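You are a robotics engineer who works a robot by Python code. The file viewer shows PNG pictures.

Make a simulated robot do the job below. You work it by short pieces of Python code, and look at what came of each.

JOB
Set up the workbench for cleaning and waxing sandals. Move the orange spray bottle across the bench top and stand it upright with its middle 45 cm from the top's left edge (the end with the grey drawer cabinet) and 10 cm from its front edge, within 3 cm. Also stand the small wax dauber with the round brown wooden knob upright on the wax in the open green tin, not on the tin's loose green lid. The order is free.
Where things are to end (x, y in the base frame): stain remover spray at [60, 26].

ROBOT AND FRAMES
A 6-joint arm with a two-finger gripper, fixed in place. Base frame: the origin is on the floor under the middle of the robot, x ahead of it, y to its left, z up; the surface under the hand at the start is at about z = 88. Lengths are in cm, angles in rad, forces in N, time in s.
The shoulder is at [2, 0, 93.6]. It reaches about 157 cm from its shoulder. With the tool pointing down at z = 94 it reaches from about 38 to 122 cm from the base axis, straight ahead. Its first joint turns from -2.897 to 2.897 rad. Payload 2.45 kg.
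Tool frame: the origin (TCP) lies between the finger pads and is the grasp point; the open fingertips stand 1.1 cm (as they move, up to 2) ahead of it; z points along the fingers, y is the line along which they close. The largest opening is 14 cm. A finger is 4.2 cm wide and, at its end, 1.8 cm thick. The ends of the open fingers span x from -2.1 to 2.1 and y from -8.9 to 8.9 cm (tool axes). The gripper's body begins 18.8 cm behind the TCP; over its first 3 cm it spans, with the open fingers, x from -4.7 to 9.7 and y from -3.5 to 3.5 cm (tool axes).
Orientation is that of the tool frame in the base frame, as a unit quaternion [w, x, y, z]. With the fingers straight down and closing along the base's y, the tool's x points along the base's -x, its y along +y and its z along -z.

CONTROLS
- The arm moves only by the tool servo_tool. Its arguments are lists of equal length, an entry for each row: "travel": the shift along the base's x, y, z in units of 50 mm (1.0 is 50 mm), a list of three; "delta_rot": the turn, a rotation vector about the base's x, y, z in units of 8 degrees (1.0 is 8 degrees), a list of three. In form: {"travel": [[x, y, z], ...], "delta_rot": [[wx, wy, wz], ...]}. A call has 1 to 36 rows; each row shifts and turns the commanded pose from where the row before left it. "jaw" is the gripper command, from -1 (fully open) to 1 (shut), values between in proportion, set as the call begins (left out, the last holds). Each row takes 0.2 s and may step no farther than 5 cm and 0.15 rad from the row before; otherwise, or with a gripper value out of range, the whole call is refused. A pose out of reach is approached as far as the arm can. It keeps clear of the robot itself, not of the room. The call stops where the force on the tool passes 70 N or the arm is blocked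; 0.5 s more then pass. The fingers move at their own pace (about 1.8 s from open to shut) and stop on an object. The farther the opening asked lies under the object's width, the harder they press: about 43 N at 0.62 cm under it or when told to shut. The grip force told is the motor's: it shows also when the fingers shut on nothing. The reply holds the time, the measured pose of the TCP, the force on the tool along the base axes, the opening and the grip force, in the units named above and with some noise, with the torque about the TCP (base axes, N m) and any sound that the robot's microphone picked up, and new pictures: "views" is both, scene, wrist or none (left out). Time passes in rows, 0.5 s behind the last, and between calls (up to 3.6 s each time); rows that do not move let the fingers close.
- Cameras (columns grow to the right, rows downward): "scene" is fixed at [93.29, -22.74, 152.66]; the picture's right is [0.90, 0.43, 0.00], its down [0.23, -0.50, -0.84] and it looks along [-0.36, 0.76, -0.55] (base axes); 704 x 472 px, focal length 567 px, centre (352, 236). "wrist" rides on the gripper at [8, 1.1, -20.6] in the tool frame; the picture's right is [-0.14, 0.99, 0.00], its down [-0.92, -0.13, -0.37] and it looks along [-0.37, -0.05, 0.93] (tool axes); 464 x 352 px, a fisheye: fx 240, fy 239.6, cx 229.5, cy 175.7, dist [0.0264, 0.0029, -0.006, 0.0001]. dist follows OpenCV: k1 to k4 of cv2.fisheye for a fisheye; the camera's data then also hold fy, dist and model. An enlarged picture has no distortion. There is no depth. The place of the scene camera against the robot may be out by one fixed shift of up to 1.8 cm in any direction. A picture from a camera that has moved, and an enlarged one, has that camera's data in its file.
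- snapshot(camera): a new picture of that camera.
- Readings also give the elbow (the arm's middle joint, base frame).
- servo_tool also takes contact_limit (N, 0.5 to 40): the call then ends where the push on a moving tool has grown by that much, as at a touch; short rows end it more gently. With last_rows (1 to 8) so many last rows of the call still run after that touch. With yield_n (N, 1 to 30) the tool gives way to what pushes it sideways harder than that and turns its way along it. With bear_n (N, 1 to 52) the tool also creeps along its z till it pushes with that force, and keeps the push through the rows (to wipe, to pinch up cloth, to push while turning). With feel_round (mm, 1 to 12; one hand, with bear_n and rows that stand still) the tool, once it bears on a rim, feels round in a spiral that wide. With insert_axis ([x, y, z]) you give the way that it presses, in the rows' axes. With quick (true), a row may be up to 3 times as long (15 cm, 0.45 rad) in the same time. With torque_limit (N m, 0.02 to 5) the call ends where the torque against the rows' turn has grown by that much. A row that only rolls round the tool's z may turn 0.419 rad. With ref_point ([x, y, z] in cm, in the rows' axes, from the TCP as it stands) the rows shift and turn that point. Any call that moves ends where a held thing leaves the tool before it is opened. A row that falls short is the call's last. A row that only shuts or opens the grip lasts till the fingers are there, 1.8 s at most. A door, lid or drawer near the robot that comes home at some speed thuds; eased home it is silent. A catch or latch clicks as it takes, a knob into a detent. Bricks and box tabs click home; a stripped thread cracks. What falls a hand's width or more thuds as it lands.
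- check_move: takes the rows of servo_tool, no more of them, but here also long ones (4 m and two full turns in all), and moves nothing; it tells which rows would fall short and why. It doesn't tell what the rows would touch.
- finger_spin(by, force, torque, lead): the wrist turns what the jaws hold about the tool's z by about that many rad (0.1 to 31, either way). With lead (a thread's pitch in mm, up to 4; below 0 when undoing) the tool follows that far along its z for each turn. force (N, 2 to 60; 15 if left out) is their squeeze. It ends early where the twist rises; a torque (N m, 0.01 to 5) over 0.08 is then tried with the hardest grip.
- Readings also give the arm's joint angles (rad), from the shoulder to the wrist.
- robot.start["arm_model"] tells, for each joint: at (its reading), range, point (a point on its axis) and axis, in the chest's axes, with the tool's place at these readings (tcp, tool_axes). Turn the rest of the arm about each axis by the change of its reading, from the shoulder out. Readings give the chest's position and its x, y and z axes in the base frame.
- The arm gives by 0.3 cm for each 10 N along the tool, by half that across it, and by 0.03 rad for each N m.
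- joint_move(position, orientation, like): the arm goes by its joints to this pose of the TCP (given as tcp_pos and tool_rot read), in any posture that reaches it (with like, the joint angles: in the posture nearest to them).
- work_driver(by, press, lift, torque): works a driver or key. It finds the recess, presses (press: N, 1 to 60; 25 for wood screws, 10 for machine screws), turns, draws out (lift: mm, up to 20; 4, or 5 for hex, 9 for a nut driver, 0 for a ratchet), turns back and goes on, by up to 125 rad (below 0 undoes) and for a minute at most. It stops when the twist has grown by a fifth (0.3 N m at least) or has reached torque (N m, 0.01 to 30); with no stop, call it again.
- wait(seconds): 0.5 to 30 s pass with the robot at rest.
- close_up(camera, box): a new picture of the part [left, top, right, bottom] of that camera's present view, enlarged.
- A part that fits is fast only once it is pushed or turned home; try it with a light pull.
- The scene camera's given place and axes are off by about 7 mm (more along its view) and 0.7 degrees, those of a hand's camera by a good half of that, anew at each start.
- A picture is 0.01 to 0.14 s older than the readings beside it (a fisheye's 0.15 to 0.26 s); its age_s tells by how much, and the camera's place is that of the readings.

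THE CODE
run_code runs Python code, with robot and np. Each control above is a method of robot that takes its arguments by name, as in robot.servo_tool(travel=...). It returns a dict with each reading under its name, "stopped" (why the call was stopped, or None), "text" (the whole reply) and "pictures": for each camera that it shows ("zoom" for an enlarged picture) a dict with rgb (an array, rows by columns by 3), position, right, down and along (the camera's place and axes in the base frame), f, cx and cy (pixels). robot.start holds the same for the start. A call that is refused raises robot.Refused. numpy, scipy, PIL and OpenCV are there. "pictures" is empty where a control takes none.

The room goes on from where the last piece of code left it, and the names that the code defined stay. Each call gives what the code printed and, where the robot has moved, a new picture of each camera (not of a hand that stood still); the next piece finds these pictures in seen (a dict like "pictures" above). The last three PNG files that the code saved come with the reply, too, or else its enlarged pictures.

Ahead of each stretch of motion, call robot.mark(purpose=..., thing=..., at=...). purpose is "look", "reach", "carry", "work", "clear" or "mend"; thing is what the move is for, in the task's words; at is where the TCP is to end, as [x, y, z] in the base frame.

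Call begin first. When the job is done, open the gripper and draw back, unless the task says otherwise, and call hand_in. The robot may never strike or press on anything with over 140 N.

Request:
begin()

```text
The code runs in /workdir/runs/start0.
time: 0.0
tcp_pos: [48.76, 50.49, 122.17]
tool_rot: [0.0, -0.001, 1.0, 0.0]
ft_force: [-1.2, -0.6, -0.3]
moment: [0.0, 0.0, -0.04]
opening: 14.02
gripper_force: 0.1
joint angles: [-0.822, 0.134, 0.0, 1.67, 0.0, 1.337, 0.822]
elbow: [11.69, 10.15, 162.52]
chest position: [0.05, 0.02, 93.48]
chest axes: [[1.0, 0.0004, -0.0001], [-0.0004, 1.0, -0.0001], [0.0001, 0.0001, 1.0]]
at 0 s; pictures: scene, wrist
```

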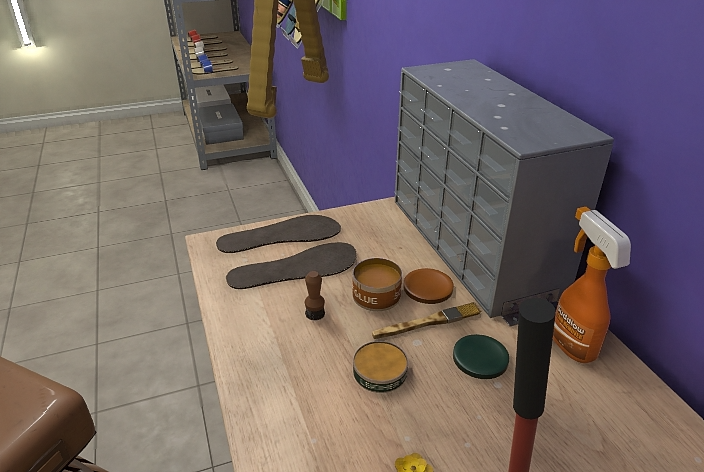

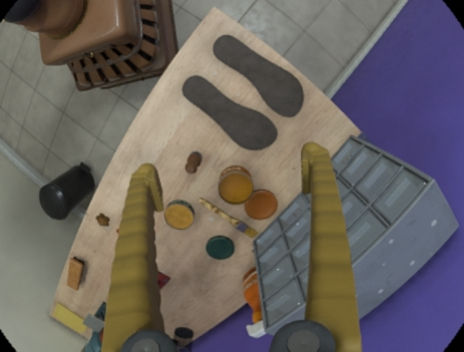

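```python
import numpy as np, cv2, os
from PIL import Image
S=robot.start
print(S.keys())
for k,v in S['pictures'].items():
    print(k,{a:b for a,b in v.items() if a!='rgb'})
print(S['arm_model'])
print(os.getcwd(), os.listdir('.'))
Image.fromarray(S['pictures']['scene']['rgb']).resize((1408,944),Image.LANCZOS).save('s0.png')
Image.fromarray(S['pictures']['wrist']['rgb']).resize((1392,1056),Image.LANCZOS).save('w0.png')
```

```text
dict_keys(['stopped', 'text', 'time', 'tcp_pos', 'tool_rot', 'ft_force', 'moment', 'opening', 'gripper_force', 'joint angles', 'elbow', 'chest position', 'chest axes', 'pictures', 'arm_model'])
scene {'position': array([ 93.29, -22.74, 152.66]), 'right': array([0.9037, 0.4282, 0.    ]), 'down': array([ 0.235 , -0.496 , -0.8359]), 'along': array([-0.3579,  0.7554, -0.5489]), 'f': 567.3, 'cx': 352.0, 'cy': 236.0, 'age_s': 0.112}
wrist {'position': array([ 40.9 ,  51.39, 142.9 ]), 'right': array([ 1.382e-01,  9.904e-01, -3.000e-04]), 'down': array([ 0.9207, -0.1284,  0.3686]), 'along': array([ 0.365 , -0.0512, -0.9296]), 'f': 240.0, 'cx': 229.5, 'cy': 175.7, 'fy': 239.6, 'dist': array([ 0.0264,  0.0029, -0.006 ,  0.0001]), 'model': 'fisheye', 'age_s': 0.207}
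{'at': [-0.82275, 0.13387, 0.0, 1.67045, -0.00017, 1.3371, 0.82222], 'range': [[-2.86234, 2.86234], [-1.46608, 2.05949], [0.0, 0.0], [0.03491, 2.56563], [-2.86234, 2.86234], [-2.00713, 2.00713], [-3.00197, 3.00197]], 'point': [[2.0, -0.01, -21.69], [2.0, -0.01, 0.03], [3.9, 2.04, 20.84], [11.59, 10.33, 68.76], [23.99, 23.7, 69.37], [48.74, 50.37, 60.72], [48.74, 50.37, 53.72]], 'axis': [[0.0001, 0.0001, -1.0], [-0.7331, 0.6802, 0.0], [0.0, 0.0, 0.0], [-0.7331, 0.6802, 0.0], [0.6617, 0.7132, -0.2312], [-0.7331, 0.6801, -0.0001], [0.0003, 0.0002, -1.0]], 'slides': [False, False, False, False, False, False, False], 'tcp': [48.75, 50.37, 28.72], 'tool_axes': [[-1.0, -0.0006, -0.0003], [-0.0006, 1.0, 0.0002], [0.0003, 0.0002, -1.0]]}
/workdir/runs/start0 ['now.json', '.link', '.new', '.mark', '.shown', 'printed.txt', 'pics']
at 0 s; pictures: s0.png, w0.png
```

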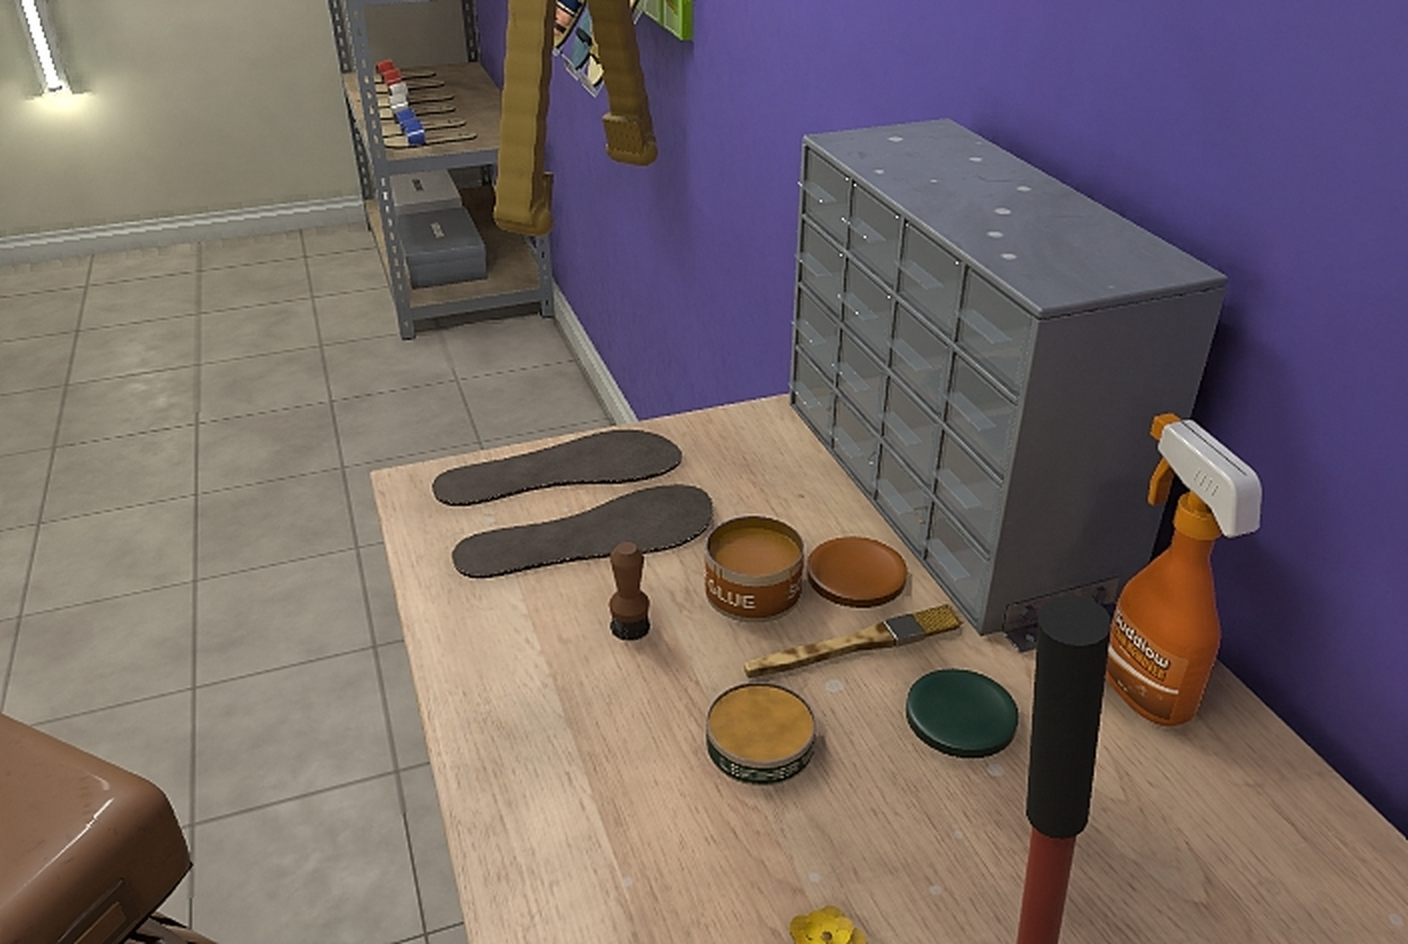

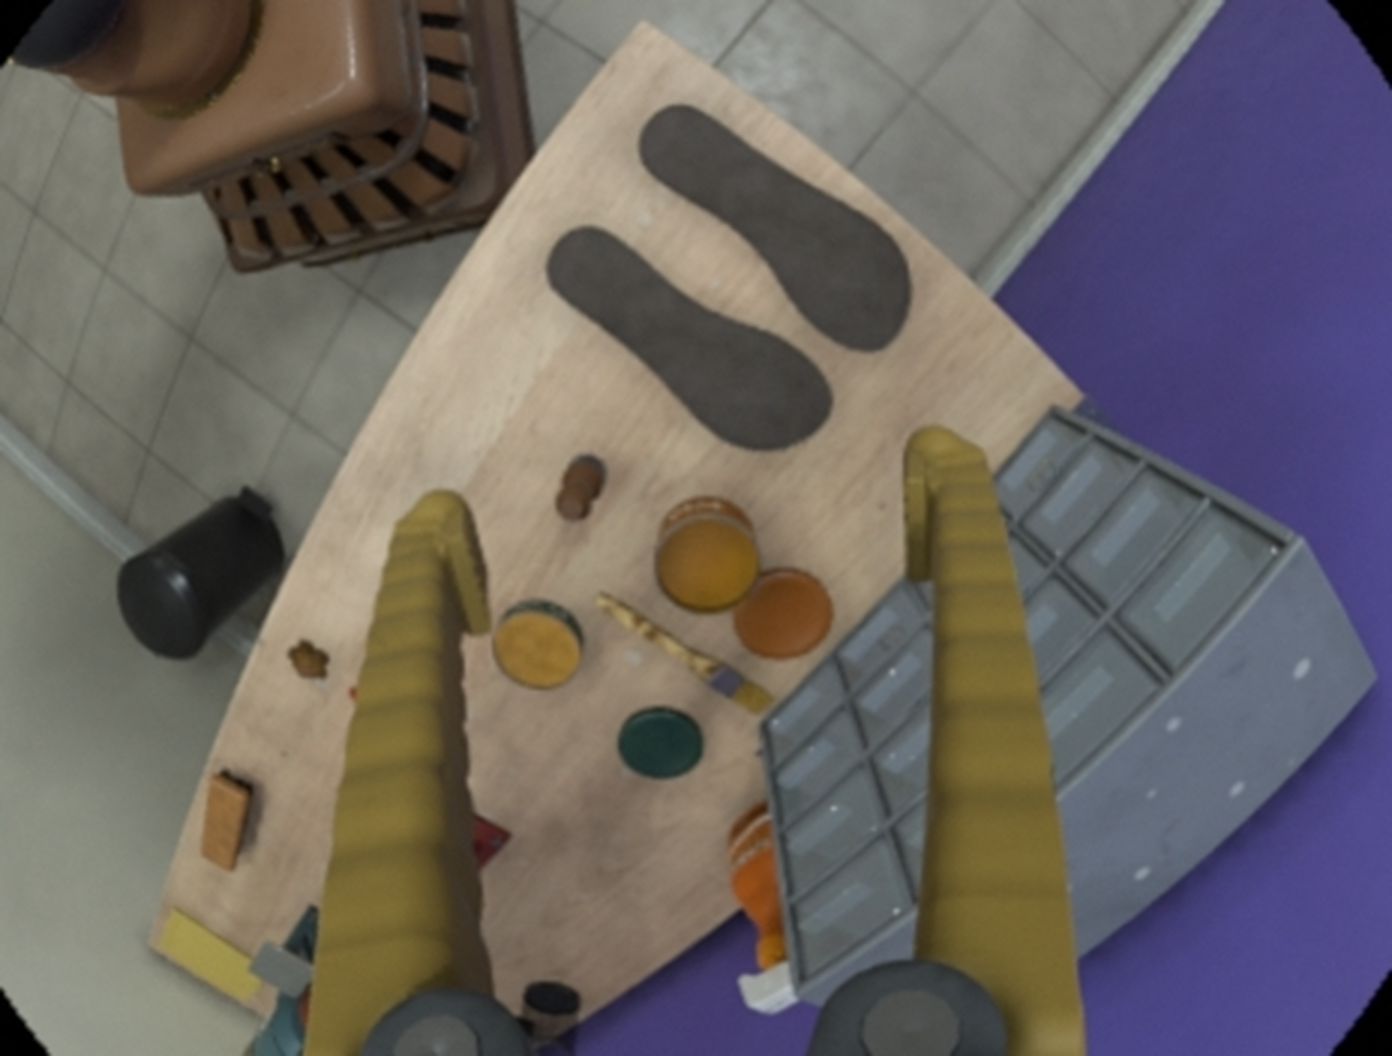

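```python
def ray(c,u,v):
    if c.get('model')=='fisheye':
        K=np.array([[c['f'],0,c['cx']],[0,c['fy'],c['cy']],[0,0,1]])
        p=cv2.fisheye.undistortPoints(np.array([[[u,v]]],float),K,np.array(c['dist']))[0,0]
    else: p=[(u-c['cx'])/c['f'],(v-c['cy'])/c['f']]
    d=np.array(c['right'])*p[0]+np.array(c['down'])*p[1]+np.array(c['along'])
    return np.array(c['position']),d/np.linalg.norm(d)
def proj(c,P):
    P=np.atleast_2d(P)-np.array(c['position'])
    q=np.stack([P@c['right'],P@c['down'],P@c['along']],1)
    if c.get('model')=='fisheye':
        r=np.hypot(q[:,0],q[:,1]);th=np.arctan2(r,q[:,2]);k=c['dist']
        td=th*(1+k[0]*th**2+k[1]*th**4+k[2]*th**6+k[3]*th**8)
        return np.stack([c['cx']+c['f']*td*q[:,0]/r,c['cy']+c['fy']*td*q[:,1]/r],1)
    return np.stack([c['cx']+c['f']*q[:,0]/q[:,2],c['cy']+c['f']*q[:,1]/q[:,2]],1)
def onz(c,u,v,z):
    o,d=ray(c,u,v);return o+d*(z-o[2])/d[2]
def tri(*rs):
    A=np.zeros((3,3));b=np.zeros(3)
    for o,d in rs:
        M=np.eye(3)-np.outer(d,d);A+=M;b+=M@o
    P=np.linalg.solve(A,b)
    return P.round(2),[round(float(np.linalg.norm(np.cross(P-o,d))),2) for o,d in rs]
s0=S['pictures']['scene'];w0=S['pictures']['wrist']
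pts={'corner':((372,472),(643,21)),'tin':((761,722),(537,650)),'lid':((962,708),(660,742)),'knobtop':((627,550),(573,506)),'glue':((754,550),(707,565)),'gluelid':((857,567),(783,612)),
'cabTFR':((1040,314),(799,993)),'cabTFL':((805,137),(1297,537)),'cabTBL':((948,120),(1377,680)),'brushend':((748,669),(602,598)),'cabBFR':((982,633),(762,718))}
for k,(a,b) in pts.items():
    print(k,tri(ray(s0,a[0]/2-.25,a[1]/2-.25),ray(w0,b[0]/3-.33,b[1]/3-.33)))
for nm,box in (('a',[520,180,680,380]),('b',[285,255,425,400])):
    r=robot.close_up(camera='scene',box=box)
    z=r['pictures']['zoom'];globals()['z'+nm]=z
    print({a:b for a,b in z.items() if a!='rgb'},z['rgb'].shape)
r=robot.close_up(camera='wrist',box=[130,130,300,350])
```

```text
corner (array([22.23, 50.14, 89.36]), [0.73, 0.73])
tin (array([71.02, 33.95, 90.36]), [0.09, 0.09])
lid (array([83.79, 42.89, 88.92]), [0.5, 0.5])
knobtop (array([56.18, 41.11, 96.83]), [0.1, 0.1])
glue (array([63.62, 49.62, 93.34]), [0.11, 0.11])
gluelid (array([70.92, 55.47, 89.57]), [0.45, 0.45])
cabTFR (array([ 83.23,  52.67, 117.89]), [0.53, 0.53])
cabTFL (array([ 55.24,  78.71, 119.32]), [0.86, 0.86])
cabTBL (array([ 66.25,  89.96, 119.26]), [0.87, 0.87])
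brushend (array([67.35, 40.22, 88.98]), [0.0, 0.0])
cabBFR (array([82.93, 52.79, 88.28]), [0.61, 0.61])
{'position': array([ 93.29, -22.74, 152.66]), 'right': array([0.9037, 0.4282, 0.    ]), 'down': array([ 0.235 , -0.496 , -0.8359]), 'along': array([-0.3579,  0.7554, -0.5489]), 'f': 1338.7, 'cx': -126.7, 'cy': 132.2, 'age_s': 0.112} (472, 704, 3)
{'position': array([ 93.29, -22.74, 152.66]), 'right': array([0.9037, 0.4282, 0.    ]), 'down': array([ 0.235 , -0.496 , -0.8359]), 'along': array([-0.3579,  0.7554, -0.5489]), 'f': 1846.5, 'cx': 342.2, 'cy': -61.8, 'age_s': 0.112} (472, 704, 3)
at 0 s; pictures: 002_zoom.png, 003_zoom.png, 004_zoom.png
```

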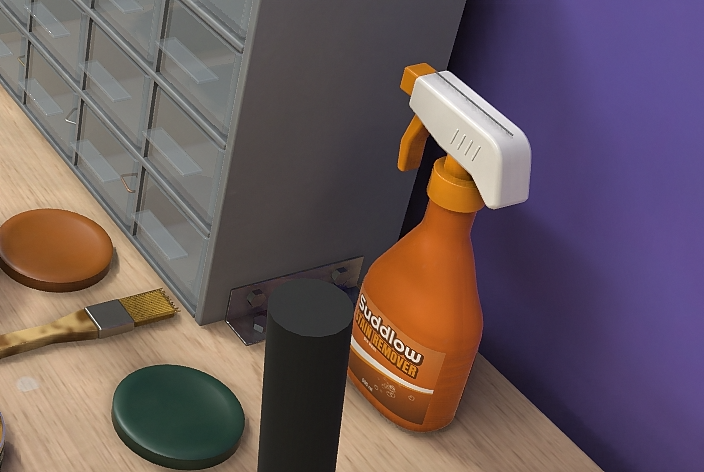

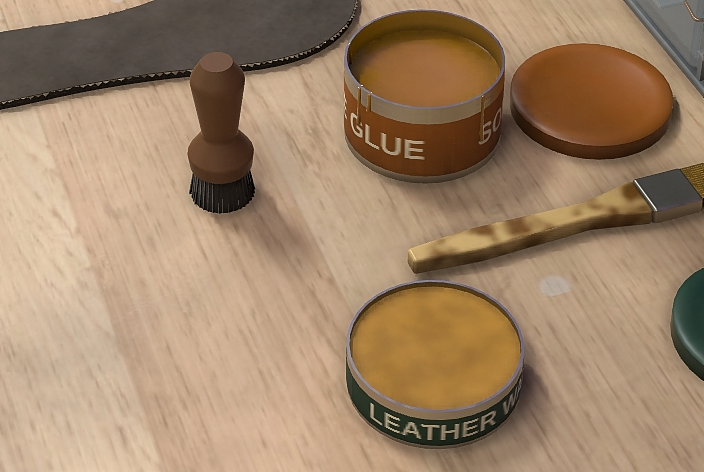

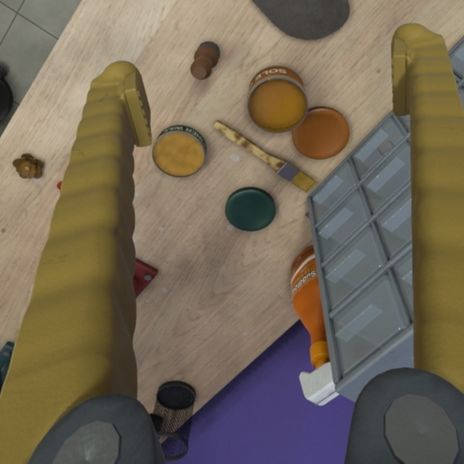

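```python
print('red corner',onz(w0,510/3,835/3,88.5))
for z in (100,110,115,120,125,130): print(z,onz(s0,537,309,z).round(1), proj(w0,onz(s0,537,309,z)).round(0))
print('bottle base',onz(za,410,415,88))
print('flower',onz(w0,308/3,660/3,90), onz(w0,355/3,693/3,88), onz(s0,413,466,88))
for p in [(643,21),(420,325),(262,640),(150,942),(1085,400),(740,912)]:
    print(p,onz(w0,p[0]/3-.33,p[1]/3-.33,88).round(1))
for p in [(372,472),(467,942),(789,396),(1405,843),(1222,660)]:
    print(p,onz(s0,p[0]/2-.25,p[1]/2-.25,88).round(1))
zc=robot.close_up(camera='wrist',box=[40,190,200,350])['pictures']['zoom']
zd=robot.close_up(camera='wrist',box=[215,255,305,345])['pictures']['zoom']
ze=robot.close_up(camera='scene',box=[350,280,704,472])['pictures']['zoom']
```

```text
red corner [95.0201676  24.39556308 88.5       ]
100 [ 90.6  43.9 100. ] [[228. 293.]]
110 [ 91.1  31.3 110. ] [[176. 327.]]
115 [ 91.4  24.9 115. ] [[148. 343.]]
120 [ 91.7  18.6 120. ] [[120. 359.]]
125 [ 91.9  12.3 125. ] [[ 92. 372.]]
130 [ 92.2   6.  130. ] [[ 66. 384.]]
bottle base [98.10705623 50.54806938 88.        ]
flower [70.18449171 10.65686694 90.        ] [75.47808303 13.0758307  88.        ] [81.23981677 20.98461497 88.        ]
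(643, 21) [22.4 50.5 88. ]
(420, 325) [42.5 29.8 88. ]
(262, 640) [68.5  4.4 88. ]
(150, 942) [124.8 -52.9  88. ]
(1085, 400) [55.5 83.2 88. ]
(740, 912) [111.4  47.5  88. ]
(372, 472) [19.9 51.5 88. ]
(467, 942) [60.8 10.5 88. ]
(789, 396) [53.1 85.  88. ]
(1405, 843) [115.1  44.7  88. ]
(1222, 660) [102.1  59.   88. ]
at 0 s; pictures: 005_zoom.png, 006_zoom.png, 007_zoom.png
```

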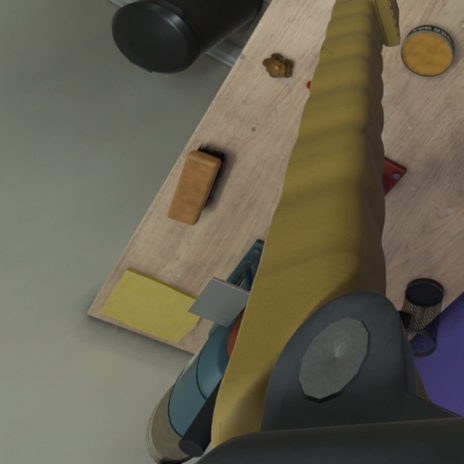

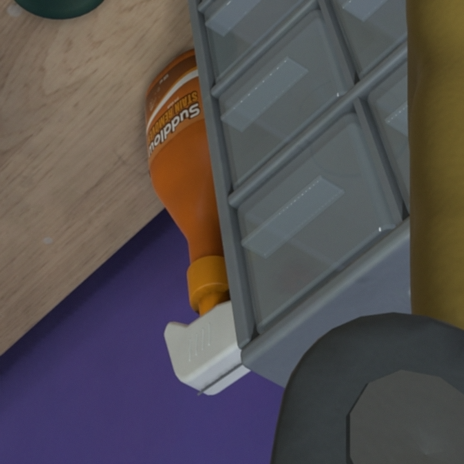

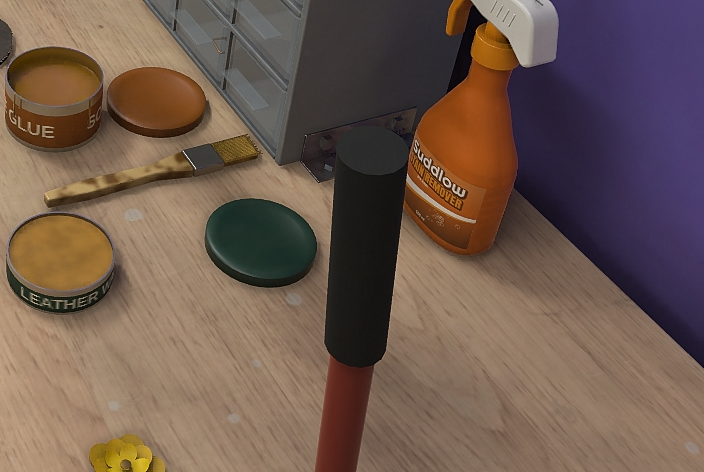

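```python
from scipy.spatial.transform import Rotation as Rot
from scipy.interpolate import PchipInterpolator
def Rq(q): return Rot.from_quat([q[1],q[2],q[3],q[0]])
R0=Rot.from_quat([0,1,0,0])
def Ryaw(d): return Rot.from_euler('z',d,degrees=True)*R0
last=S
def plan(wps,R=None,step=3.0,n=None):
    p0=np.array(last['tcp_pos'],float);P=np.vstack([p0,np.array(wps,float)])
    s=np.r_[0,np.cumsum(np.linalg.norm(np.diff(P,axis=0),axis=1))]
    f=PchipInterpolator(s,P)
    rv=np.zeros(3) if R is None else (R*Rq(last['tool_rot']).inv()).as_rotvec()
    if n is None: n=int(max(3,np.ceil(1.5*s[-1]/step),np.ceil(1.5*np.linalg.norm(rv)/0.13)))
    t=np.linspace(0,1,n+1);u=3*t**2-2*t**3
    Q=f(u*s[-1])
    return dict(travel=(np.diff(Q,axis=0)/5).tolist(),delta_rot=(np.outer(np.diff(u),rv)/np.radians(8)).tolist()),Q
def go(wps,R=None,step=3.0,n=None,**kw):
    global last
    rows,Q=plan(wps,R,step,n)
    last=robot.servo_tool(**rows,**kw);print(last['text']);return last
robot.mark(purpose='reach',thing='wax dauber',at=[56.2,41.1,103])
go([[56.2,41.1,103]],Ryaw(-45),jaw=0.0)
w1=robot.snapshot(camera='wrist')['pictures']['wrist']
s1=robot.snapshot(camera='scene')['pictures']['scene']
Image.fromarray(w1['rgb']).resize((1392,1056),Image.LANCZOS).save('w1.png')
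```

```text
time: 3.0
tcp_pos: [56.3, 41.01, 103.28]
tool_rot: [-0.002, 0.384, 0.923, 0.0]
ft_force: [-0.8, -0.1, -0.5]
moment: [0.02, 0.0, 0.02]
opening: 6.96
gripper_force: 0.1
joint angles: [-0.648, 0.211, 0.0, 1.934, 0.002, 1.0, 1.435]
elbow: [17.41, 11.91, 161.07]
joints allow a turn about the tool's z of: [1.571, -4.363]
chest position: [0.06, 0.02, 93.48]
chest axes: [[1.0, 0.0004, -0.0001], [-0.0004, 1.0, -0.0001], [0.0001, 0.0001, 1.0]]
at 3 s; pictures: scene, wrist, w1.png
```

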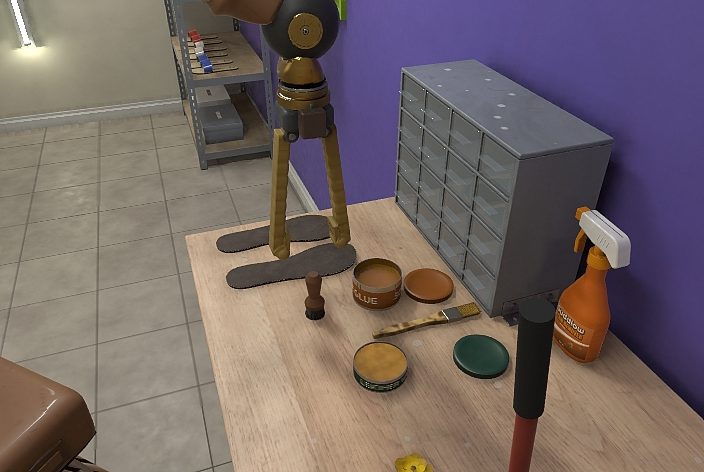

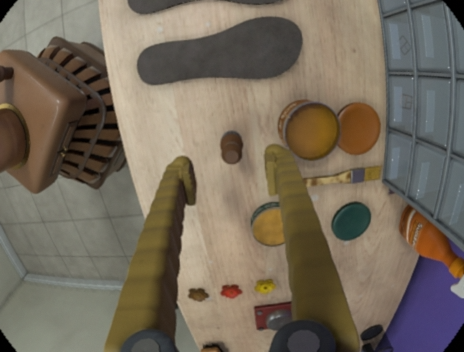

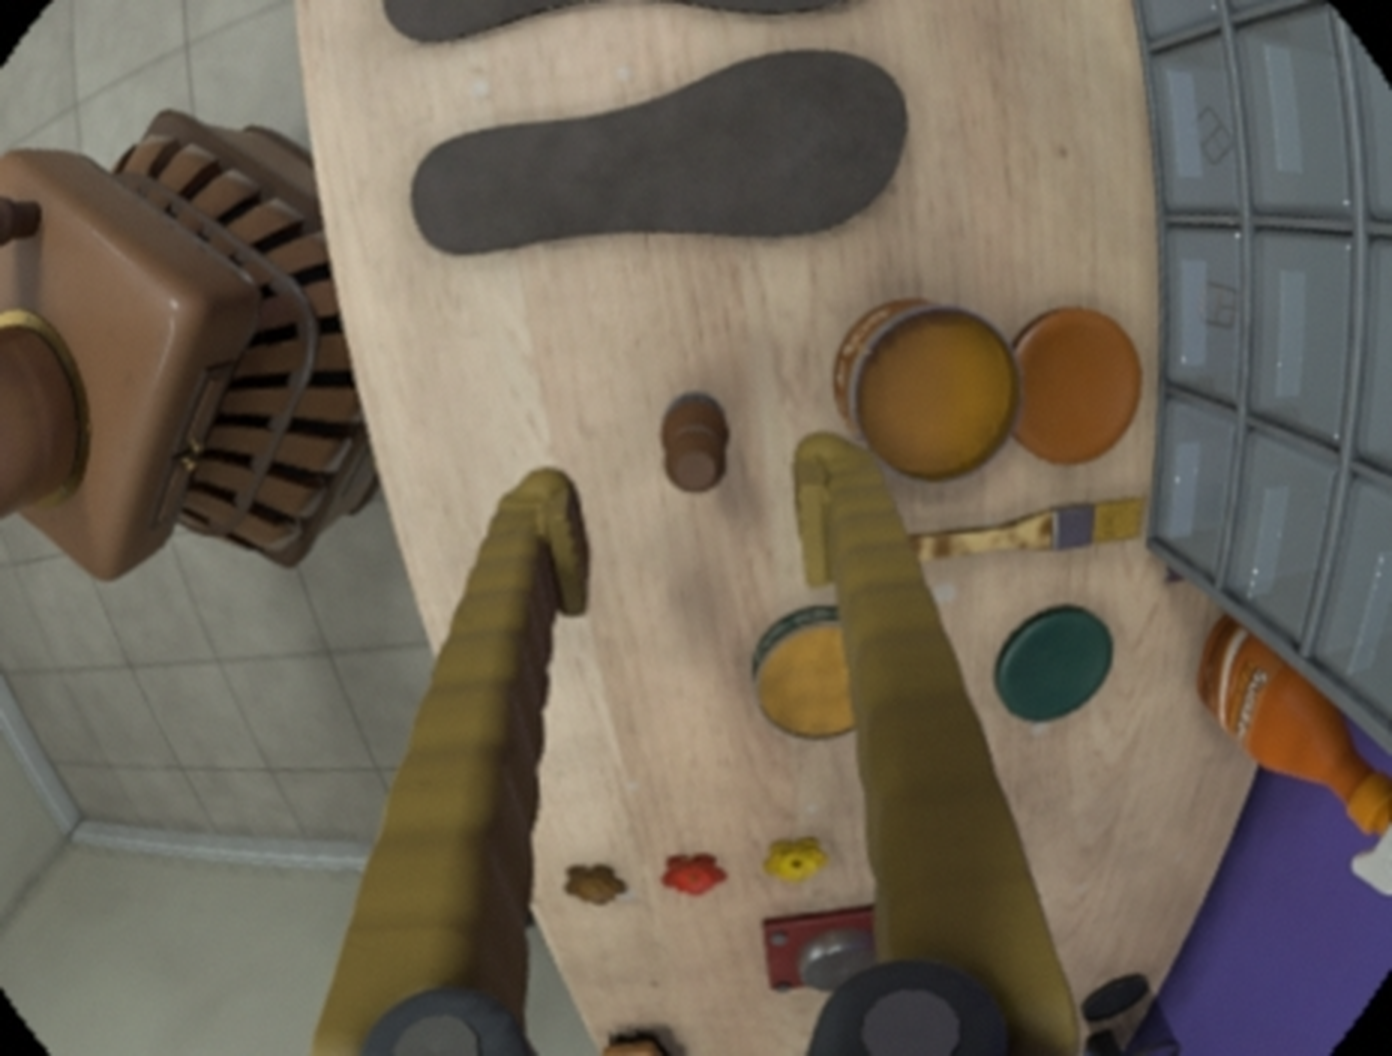

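```python
z1=robot.close_up(camera='wrist',box=[165,105,305,255])['pictures']['zoom']
z2=robot.close_up(camera='scene',box=[250,205,380,330])['pictures']['zoom']
z3=robot.close_up(camera='wrist',box=[240,80,400,255])['pictures']['zoom']
for n,z in (('z1',z1),('z2',z2),('z3',z3)):
    print({a:b for a,b in z.items() if a!='rgb'},z['rgb'].shape, proj(z,last['tcp_pos']))
    Image.fromarray(z['rgb']).resize((z['rgb'].shape[1]*2,z['rgb'].shape[0]*2),Image.LANCZOS).save(n+'.png')
```

```text
{'position': array([ 51.43,  47.52, 123.83]), 'right': array([ 0.7995,  0.6007, -0.0018]), 'down': array([ 0.5594, -0.7436,  0.3664]), 'along': array([ 0.2186, -0.2939, -0.9305]), 'f': 695.4, 'cx': 213.7, 'cy': 217.6, 'age_s': 0.194} (464, 464, 3) [[214.32926841 218.720021  ]]
{'position': array([ 93.29, -22.74, 152.66]), 'right': array([0.9037, 0.4282, 0.    ]), 'down': array([ 0.235 , -0.496 , -0.8359]), 'along': array([-0.3579,  0.7554, -0.5489]), 'f': 2141.9, 'cx': 491.7, 'cy': 117.1, 'age_s': 0.099} (472, 704, 3) [[343.33766853 140.4331648 ]]
{'position': array([ 51.43,  47.52, 123.83]), 'right': array([ 0.7995,  0.6007, -0.0018]), 'down': array([ 0.5594, -0.7436,  0.3664]), 'along': array([ 0.2186, -0.2939, -0.9305]), 'f': 505.9, 'cx': -7.2, 'cy': 256.0, 'age_s': 0.194} (464, 464, 3) [[ -6.7422104  256.81480964]]
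at 3 s; pictures: z1.png, z2.png, z3.png
```

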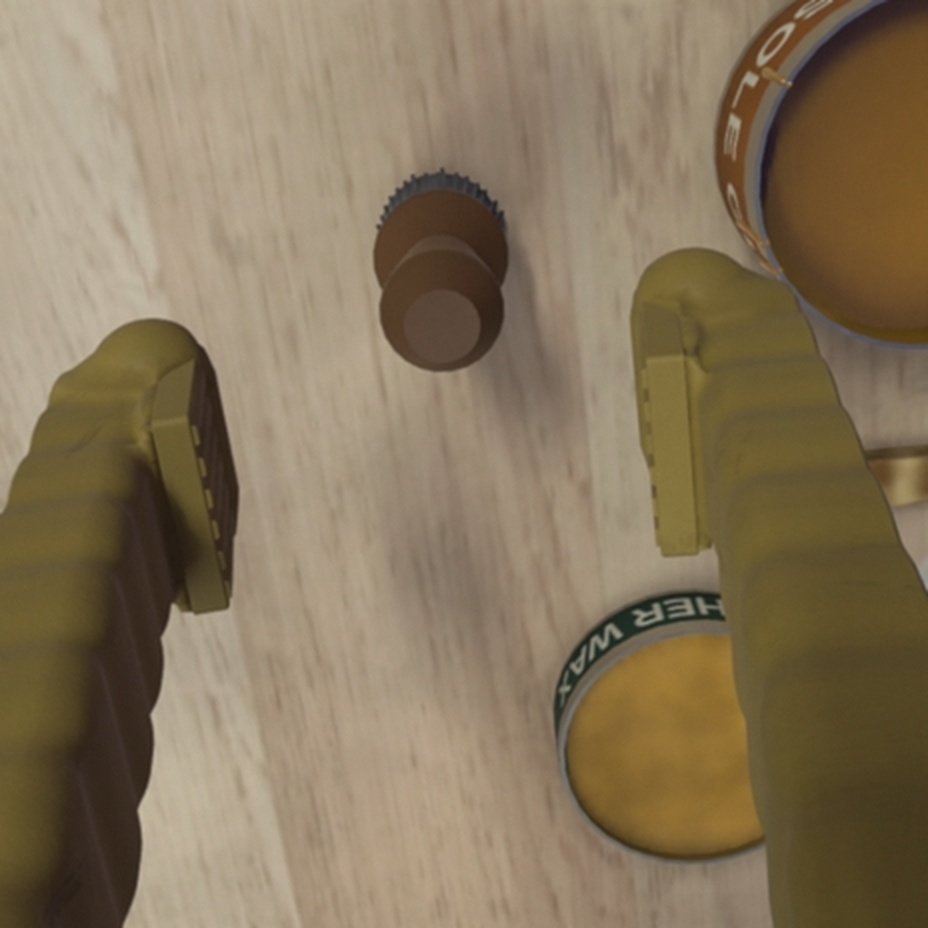

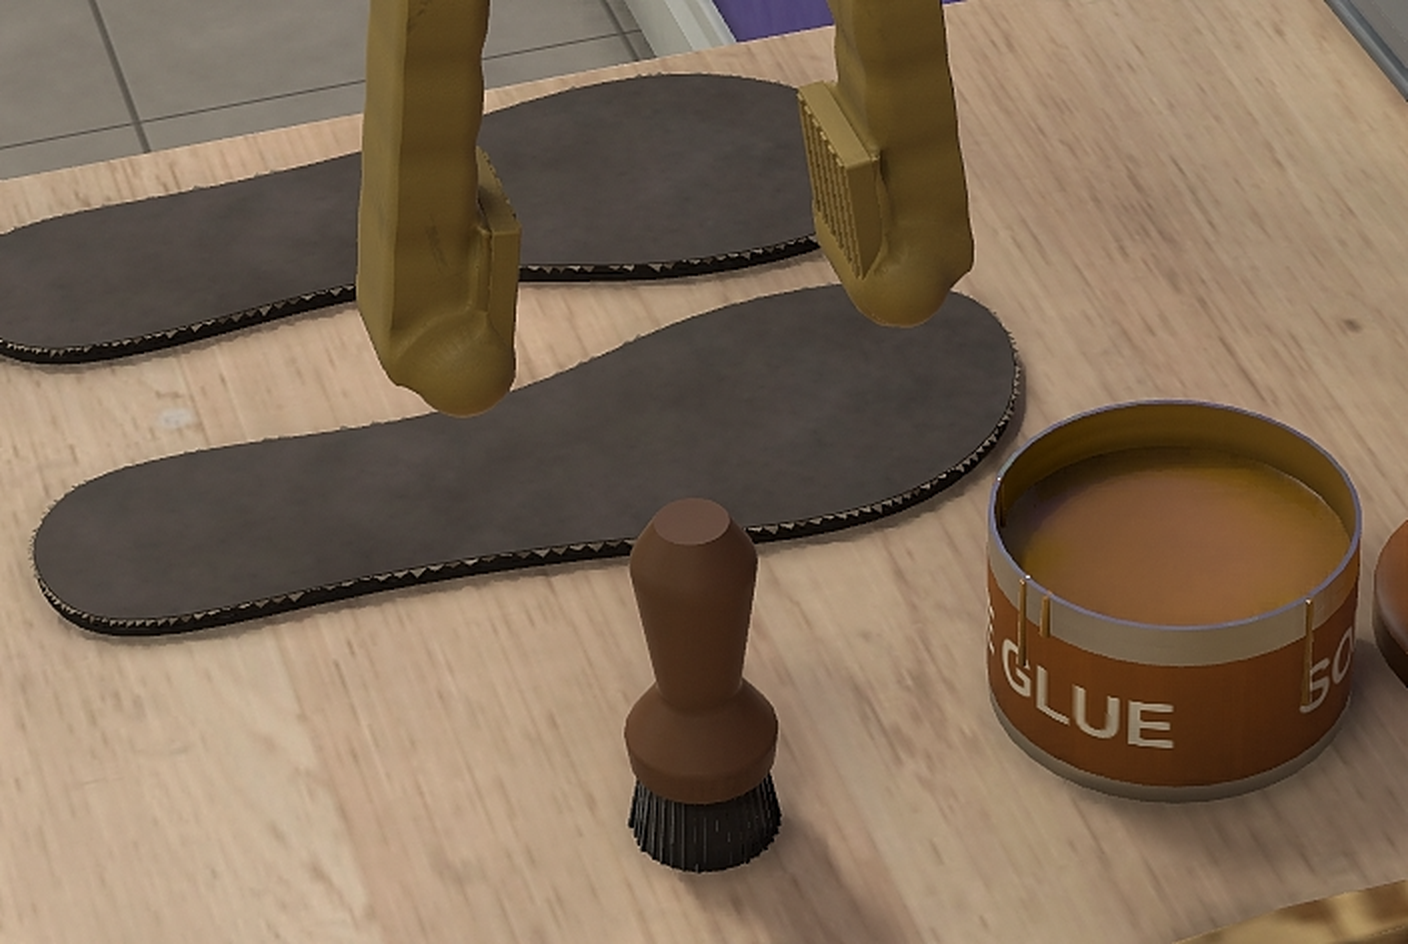

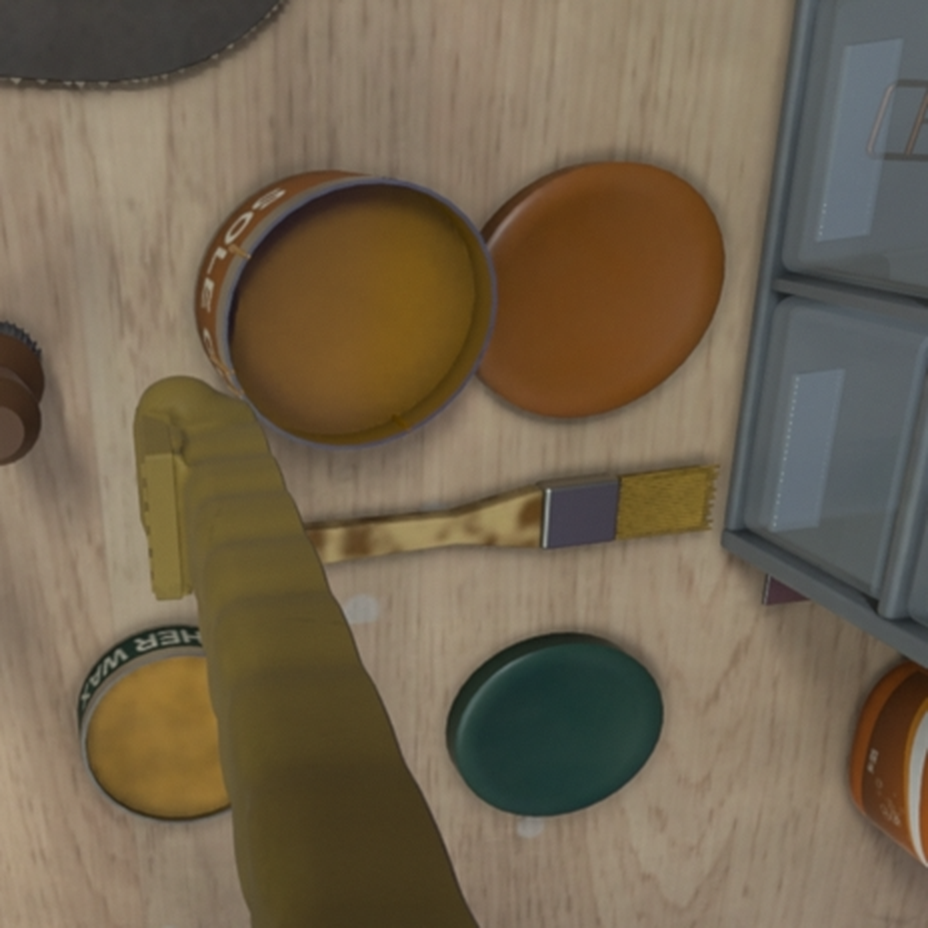

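```python
def r2(c,u,v,k=2): return ray(c,(u+.5)/k-.5,(v+.5)/k-.5)
print('knob',tri(r2(z1,442,326),r2(z2,692,521)), tri(r2(z1,442,326),r2(z2,692,521),r2(w0,573,506,3)))
print('pad top mid',tri(r2(z1,431.5,488),r2(z2,662,160)))
print('pad L near',tri(r2(z1,228,608),r2(z2,521,230)),'R',tri(r2(z1,660,556),r2(z2,846,170)),tri(r2(z1,648,356),r2(z2,799,90)))
print('base',tri(r2(z1,441,234),r2(z2,705,822)))
print('spot',tri(r2(z3,360,609),ray(zb,554,285),r2(w0,633,657,3)),tri(r2(z3,360,609),r2(w0,633,657,3)))
print('spot2',tri(r2(w1,480,88,3),r2(z2,174,418),r2(w0,645,218,3)))
for z in (95.5,96,96.5,97): print(z,onz(z1,220.75,162.75,z))
for z in (87.5,88,88.5): print(z,onz(z1,220.3,117,z))
def circ(c,pp,z,k=1):
    P=np.array([onz(c,(u+.5)/k-.5,(v+.5)/k-.5,z)[:2] for u,v in pp])
    s=np.linalg.lstsq(np.c_[2*P,np.ones(len(P))],(P**2).sum(1),rcond=None)[0]
    return s[:2].round(2),round(float(np.sqrt(s[2]+s[0]**2+s[1]**2)),2)
for z in (90,90.5,91,91.5):
    print(z,circ(z1,[(560,750),(600,664),(690,623),(680,860),(600,832),(755,845)],z,2),circ(zb,[(347,345),(435,280),(525,345),(437,411)],z))
print('flower',tri(r2(w1,796,860,3),ray(ze,126,466)))
print('press',onz(w1,766/3,920/3,89),onz(w1,772/3,988/3,89),onz(w1,835/3,955/3,91))
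```

```text
knob (array([56.35, 41.04, 97.1 ]), [0.19, 0.19]) (array([56.3 , 41.12, 97.02]), [0.23, 0.18, 0.12])
pad top mid (array([ 55.95,  41.21, 106.05]), [0.19, 0.19])
pad L near (array([ 54.7 ,  37.84, 105.96]), [0.27, 0.27]) R (array([ 59.34,  42.41, 106.03]), [0.01, 0.01]) (array([ 57.19,  44.59, 106.18]), [0.06, 0.06])
base (array([56.41, 40.96, 88.7 ]), [0.23, 0.23])
spot (array([73.99, 41.85, 88.34]), [0.08, 0.24, 0.19]) (array([71.37, 42.47, 92.4 ]), [0.05, 0.05])
spot2 (array([37.6 , 48.41, 89.02]), [0.56, 0.68, 0.18])
95.5 [56.82135099 40.75334306 95.5       ]
96 [56.72619831 40.8727687  96.        ]
96.5 [56.63104563 40.99219435 96.5       ]
97 [56.53589295 41.11161999 97.        ]
87.5 [56.79580036 40.8479191  87.5       ]
88 [56.72195229 40.93974516 88.        ]
88.5 [56.64810423 41.03157121 88.5       ]
90 (array([71.3 , 33.86]), 3.99) (array([70.99, 34.47]), 4.13)
90.5 (array([71.  , 34.07]), 3.93) (array([71.17, 34.02]), 4.1)
91 (array([70.71, 34.27]), 3.87) (array([71.34, 33.56]), 4.07)
91.5 (array([70.41, 34.47]), 3.81) (array([71.52, 33.1 ]), 4.03)
flower (array([81.36, 20.44, 88.12]), [0.12, 0.12])
press [83.47507985 14.49644114 89.        ] [90.45597767  7.21460594 89.        ] [89.18459258 15.76823077 91.        ]
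at 3 s; pictures: none, as the robot has not moved
```

```python
def grip(j,n=1,**kw):
    global last
    last=robot.servo_tool(travel=[[0,0,0]]*n,delta_rot=[[0,0,0]]*n,jaw=j,**kw);print(last['text'])
robot.mark(purpose='reach',thing='wax dauber',at=[56.5,41.0,94.9])
go([[56.5,41.0,94.9]],Ryaw(-45),step=2.2)
grip(0.75)
z4=robot.close_up(camera='scene',box=[270,240,420,400])['pictures']['zoom']
z5=robot.close_up(camera='wrist',box=[165,125,325,285])['pictures']['zoom']
```

```text
time: 4.7
tcp_pos: [56.36, 41.11, 94.64]
tool_rot: [0.0, 0.384, 0.923, 0.001]
ft_force: [-0.5, -0.7, -0.5]
moment: [0.0, -0.01, 0.0]
opening: 6.96
gripper_force: 0.0
joint angles: [-0.648, 0.278, 0.0, 2.019, 0.0, 0.841, 1.436]
elbow: [20.88, 14.3, 159.53]
joints allow a turn about the tool's z of: [1.571, -4.363]
chest position: [0.06, 0.02, 93.48]
chest axes: [[1.0, 0.0004, -0.0001], [-0.0004, 1.0, -0.0001], [0.0001, 0.0001, 1.0]]
time: 6.5
tcp_pos: [56.46, 41.09, 94.67]
tool_rot: [0.001, 0.381, 0.925, 0.001]
ft_force: [0.3, -0.2, 0.7]
mean force: [0.03, 0.2, 0.41]
moment: [0.0, -0.02, 0.02]
opening: 2.31
gripper_force: 25.8
joint angles: [-0.648, 0.276, 0.0, 2.021, 0.0, 0.84, 1.431]
elbow: [20.9, 14.38, 159.49]
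joints allow a turn about the tool's z of: [1.571, -4.363]
chest position: [0.06, 0.02, 93.48]
chest axes: [[1.0, 0.0004, -0.0001], [-0.0004, 1.0, -0.0001], [0.0001, 0.0001, 1.0]]
at 7 s; pictures: scene, wrist, 017_zoom.png, 018_zoom.png
```

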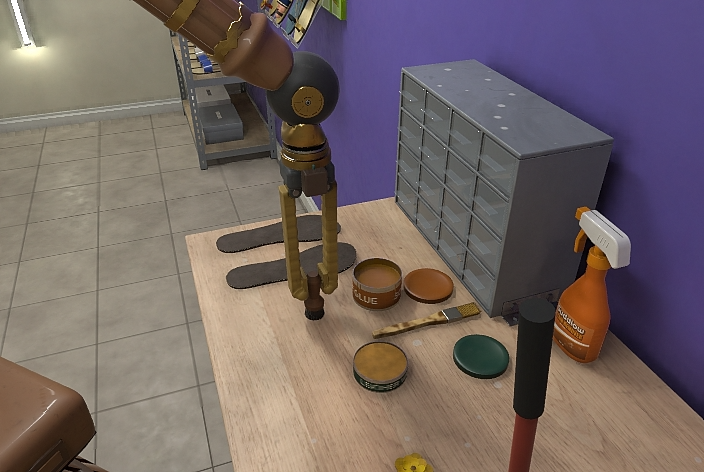

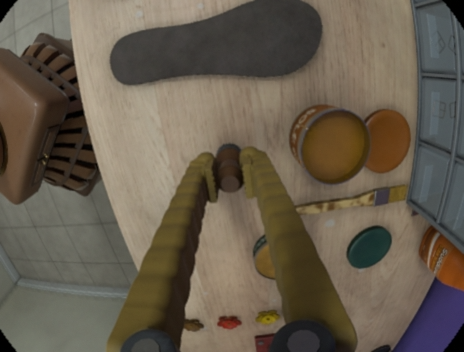

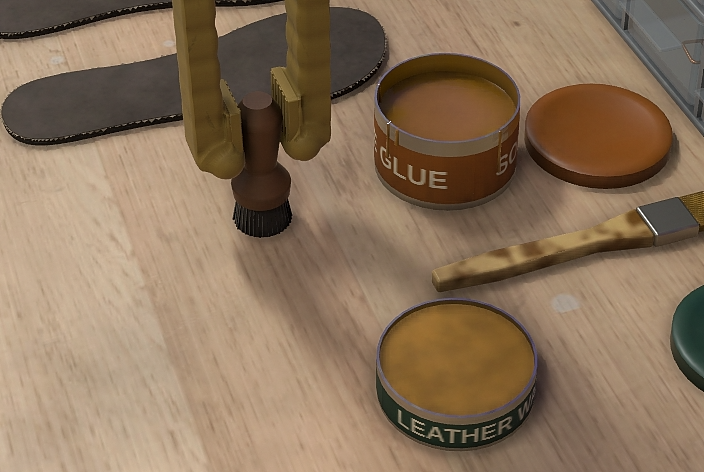

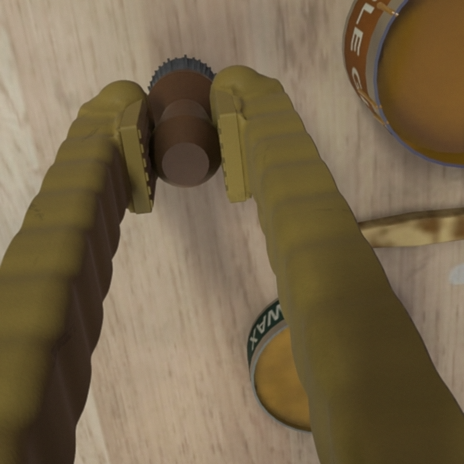

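```python
robot.mark(purpose='carry',thing='wax dauber',at=[71.1,34.0,97.1])
go([[57.2,40.7,99.5],[63.5,37.6,101.8],[70.3,34.4,100.6],[71.1,34.0,98.8]],Ryaw(-45),step=3.0)
z6=robot.close_up(camera='scene',box=[320,280,440,400])['pictures']['zoom']
z7=robot.close_up(camera='wrist',box=[170,100,290,220])['pictures']['zoom']
w2=robot.snapshot(camera='wrist')['pictures']['wrist']
```

```text
time: 9.0
tcp_pos: [71.09, 33.94, 98.68]
tool_rot: [0.002, 0.382, 0.924, -0.003]
ft_force: [0.4, 0.8, -0.6]
moment: [0.02, -0.01, -0.03]
opening: 2.31
gripper_force: 25.2
joint angles: [-0.459, 0.356, 0.0, 1.812, -0.009, 0.977, 1.248]
elbow: [27.68, 12.83, 157.59]
joints allow a turn about the tool's z of: [1.745, -4.189]
chest position: [0.06, 0.02, 93.48]
chest axes: [[1.0, 0.0004, -0.0001], [-0.0004, 1.0, -0.0001], [0.0001, 0.0001, 1.0]]
at 9 s; pictures: scene, wrist, 021_zoom.png, 022_zoom.png
```

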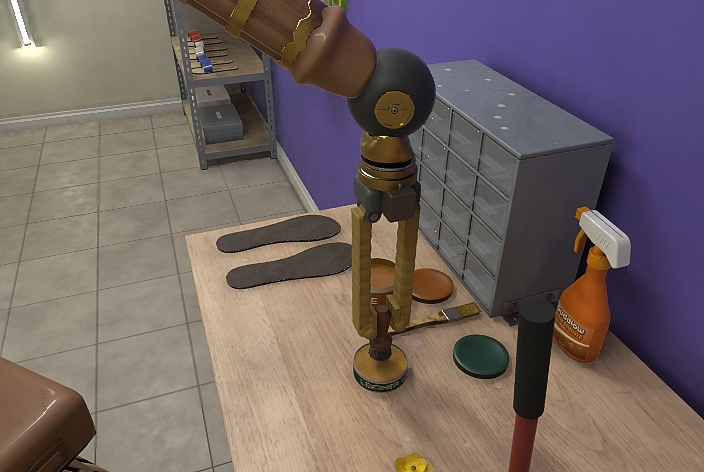

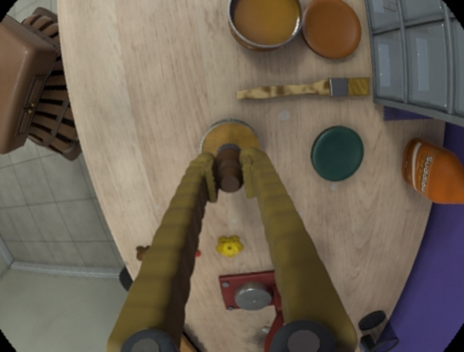

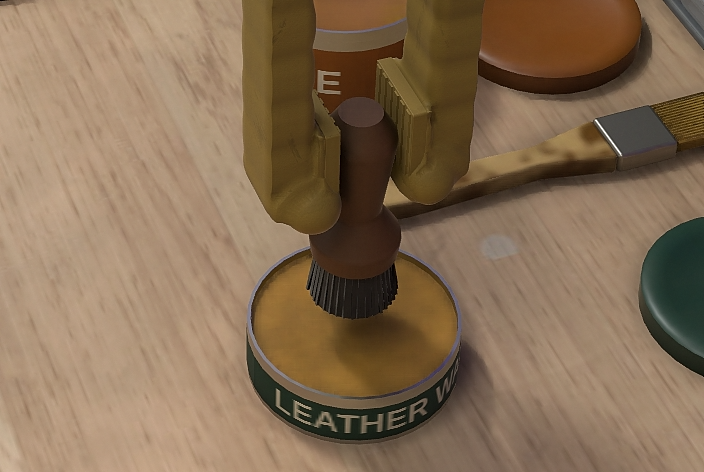

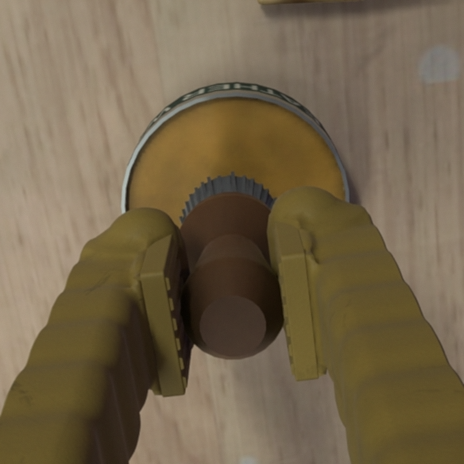

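```python
last=robot.servo_tool(travel=[[0,0,-0.06]]*3+[[0,0,-0.03]]*12,delta_rot=[[0,0,0]]*15,contact_limit=2.5);print(last['text'])
z6=robot.close_up(camera='scene',box=[320,280,440,400])['pictures']['zoom']
```

```text
time: 12.1
tcp_pos: [71.0, 34.01, 96.76]
tool_rot: [0.003, 0.381, 0.924, -0.002]
ft_force: [0.4, 0.1, 0.8]
moment: [0.06, -0.01, 0.0]
opening: 2.31
gripper_force: 25.8
joint angles: [-0.459, 0.368, 0.0, 1.831, -0.009, 0.944, 1.248]
elbow: [28.6, 13.26, 157.16]
joints allow a turn about the tool's z of: [1.745, -4.189]
chest position: [0.06, 0.02, 93.48]
chest axes: [[1.0, 0.0004, -0.0001], [-0.0004, 1.0, -0.0001], [0.0001, 0.0001, 1.0]]
stopped in row 13: the force on the tool changed by as much as was asked; the commanded pose now lies on the row's line, as far along as the tool got
at 12 s; pictures: scene, wrist, 026_zoom.png
```

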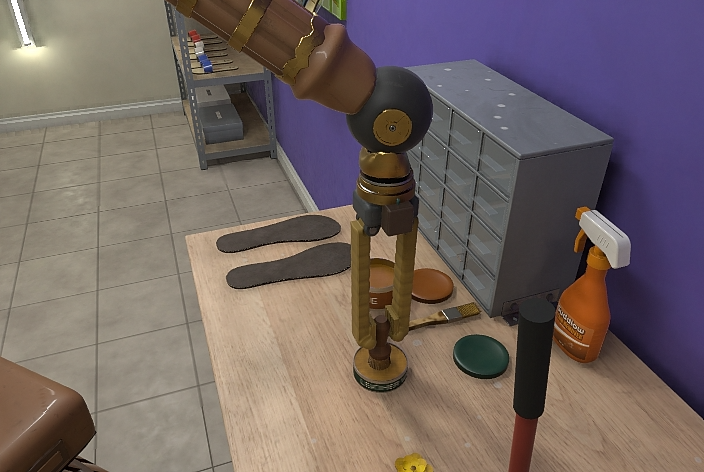

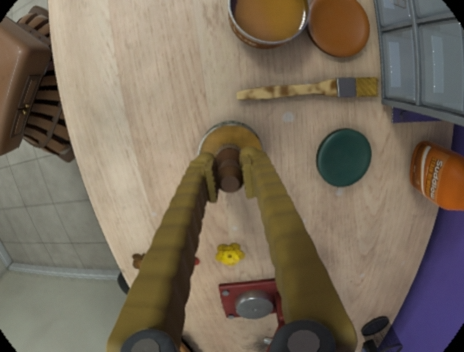

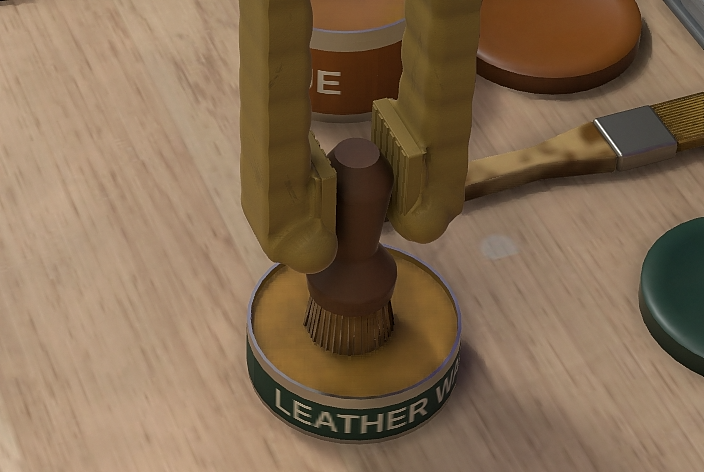

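```python
e1=np.array([1,-1,0])/2**.5;e2=np.array([1,1,0])/2**.5
print('collar',tri(ray(za,454,186),ray(zd,208,283)),tri(ray(za,454,186),r2(w1,1375,805,3)))
print('seam rear',tri(ray(za,513,135),ray(zd,198,393)))
print('rear bottom',tri(ray(za,495,208),ray(zd,168,325)))
for z in (110,111,112,113):
    a=onz(za,513,135,z);b=onz(za,439,75,z);print(z,a.round(1),b.round(1),np.degrees(np.arctan2(*(a-b)[[1,0]])).round(1),np.linalg.norm(a-b).round(1))
w3=seen['wrist']
for p in [(448,112),(432,212),(410,275),(390,315)]: 
    P=onz(w2,*p,88);print('back edge',P.round(1),P@e2)
# wall/floor line in the first wrist view
for p in [(1222,3),(1000,290)]:
    P=onz(w0,p[0]/3,p[1]/3,9);print('skirting top',P.round(1),P@e2)
for p in [(556,285),(638,418)]:
    P=onz(s0,p[0]/2,p[1]/2,9);print('skirting top scene',P.round(1),P@e2)
for p in [(1226,277),(1040,314)]:
    P=onz(s0,p[0]/2,p[1]/2,118.3);print('cab',P.round(1),P@e1,P@e2)
ball=np.array(last['tcp_pos'])+[0,0,32]
print('ball radius',43/567.3*((ball-s0['position'])@s0['along']))
zf=robot.close_up(camera='scene',box=[560,195,650,285])['pictures']['zoom']
```

```text
collar (array([ 96.52,  51.26, 105.3 ]), [0.56, 0.56]) (array([ 96.68,  51.48, 105.25]), [0.42, 0.42])
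seam rear (array([ 98.66,  49.88, 110.34]), [0.61, 0.61])
rear bottom (array([ 98.78,  48.42, 106.23]), [0.61, 0.61])
110 [ 99.1  51.6 110. ] [ 94.4  56.9 110. ] -49.0 7.0
111 [ 98.9  49.8 111. ] [ 94.4  55.  111. ] -49.0 6.9
112 [ 98.8  48.1 112. ] [ 94.4  53.1 112. ] -49.0 6.7
113 [ 98.7  46.3 113. ] [ 94.4  51.3 113. ] -49.0 6.5
back edge [96.5 62.5 88. ] 112.39317309871903
back edge [110.5  48.6  88. ] 112.50372561379761
back edge [122.6  36.1  88. ] 112.18920721654324
back edge [133.3  24.4  88. ] 111.4611292950523
skirting top [-10.5 173.8   9. ] 115.50520830755184
skirting top [ 53.  110.2   9. ] 115.44052084707575
skirting top scene [-86.5 250.3   9. ] 115.80308707451343
skirting top scene [-25.7 190.    9. ] 116.21847351608574
cab [ 94.8  65.2 118.3] 20.880768105364687 113.1472883158883
cab [ 83.5  52.8 118.3] 21.695986170554583 96.41609799815264
ball radius 4.848414935660146
at 12 s; pictures: 028_zoom.png
```

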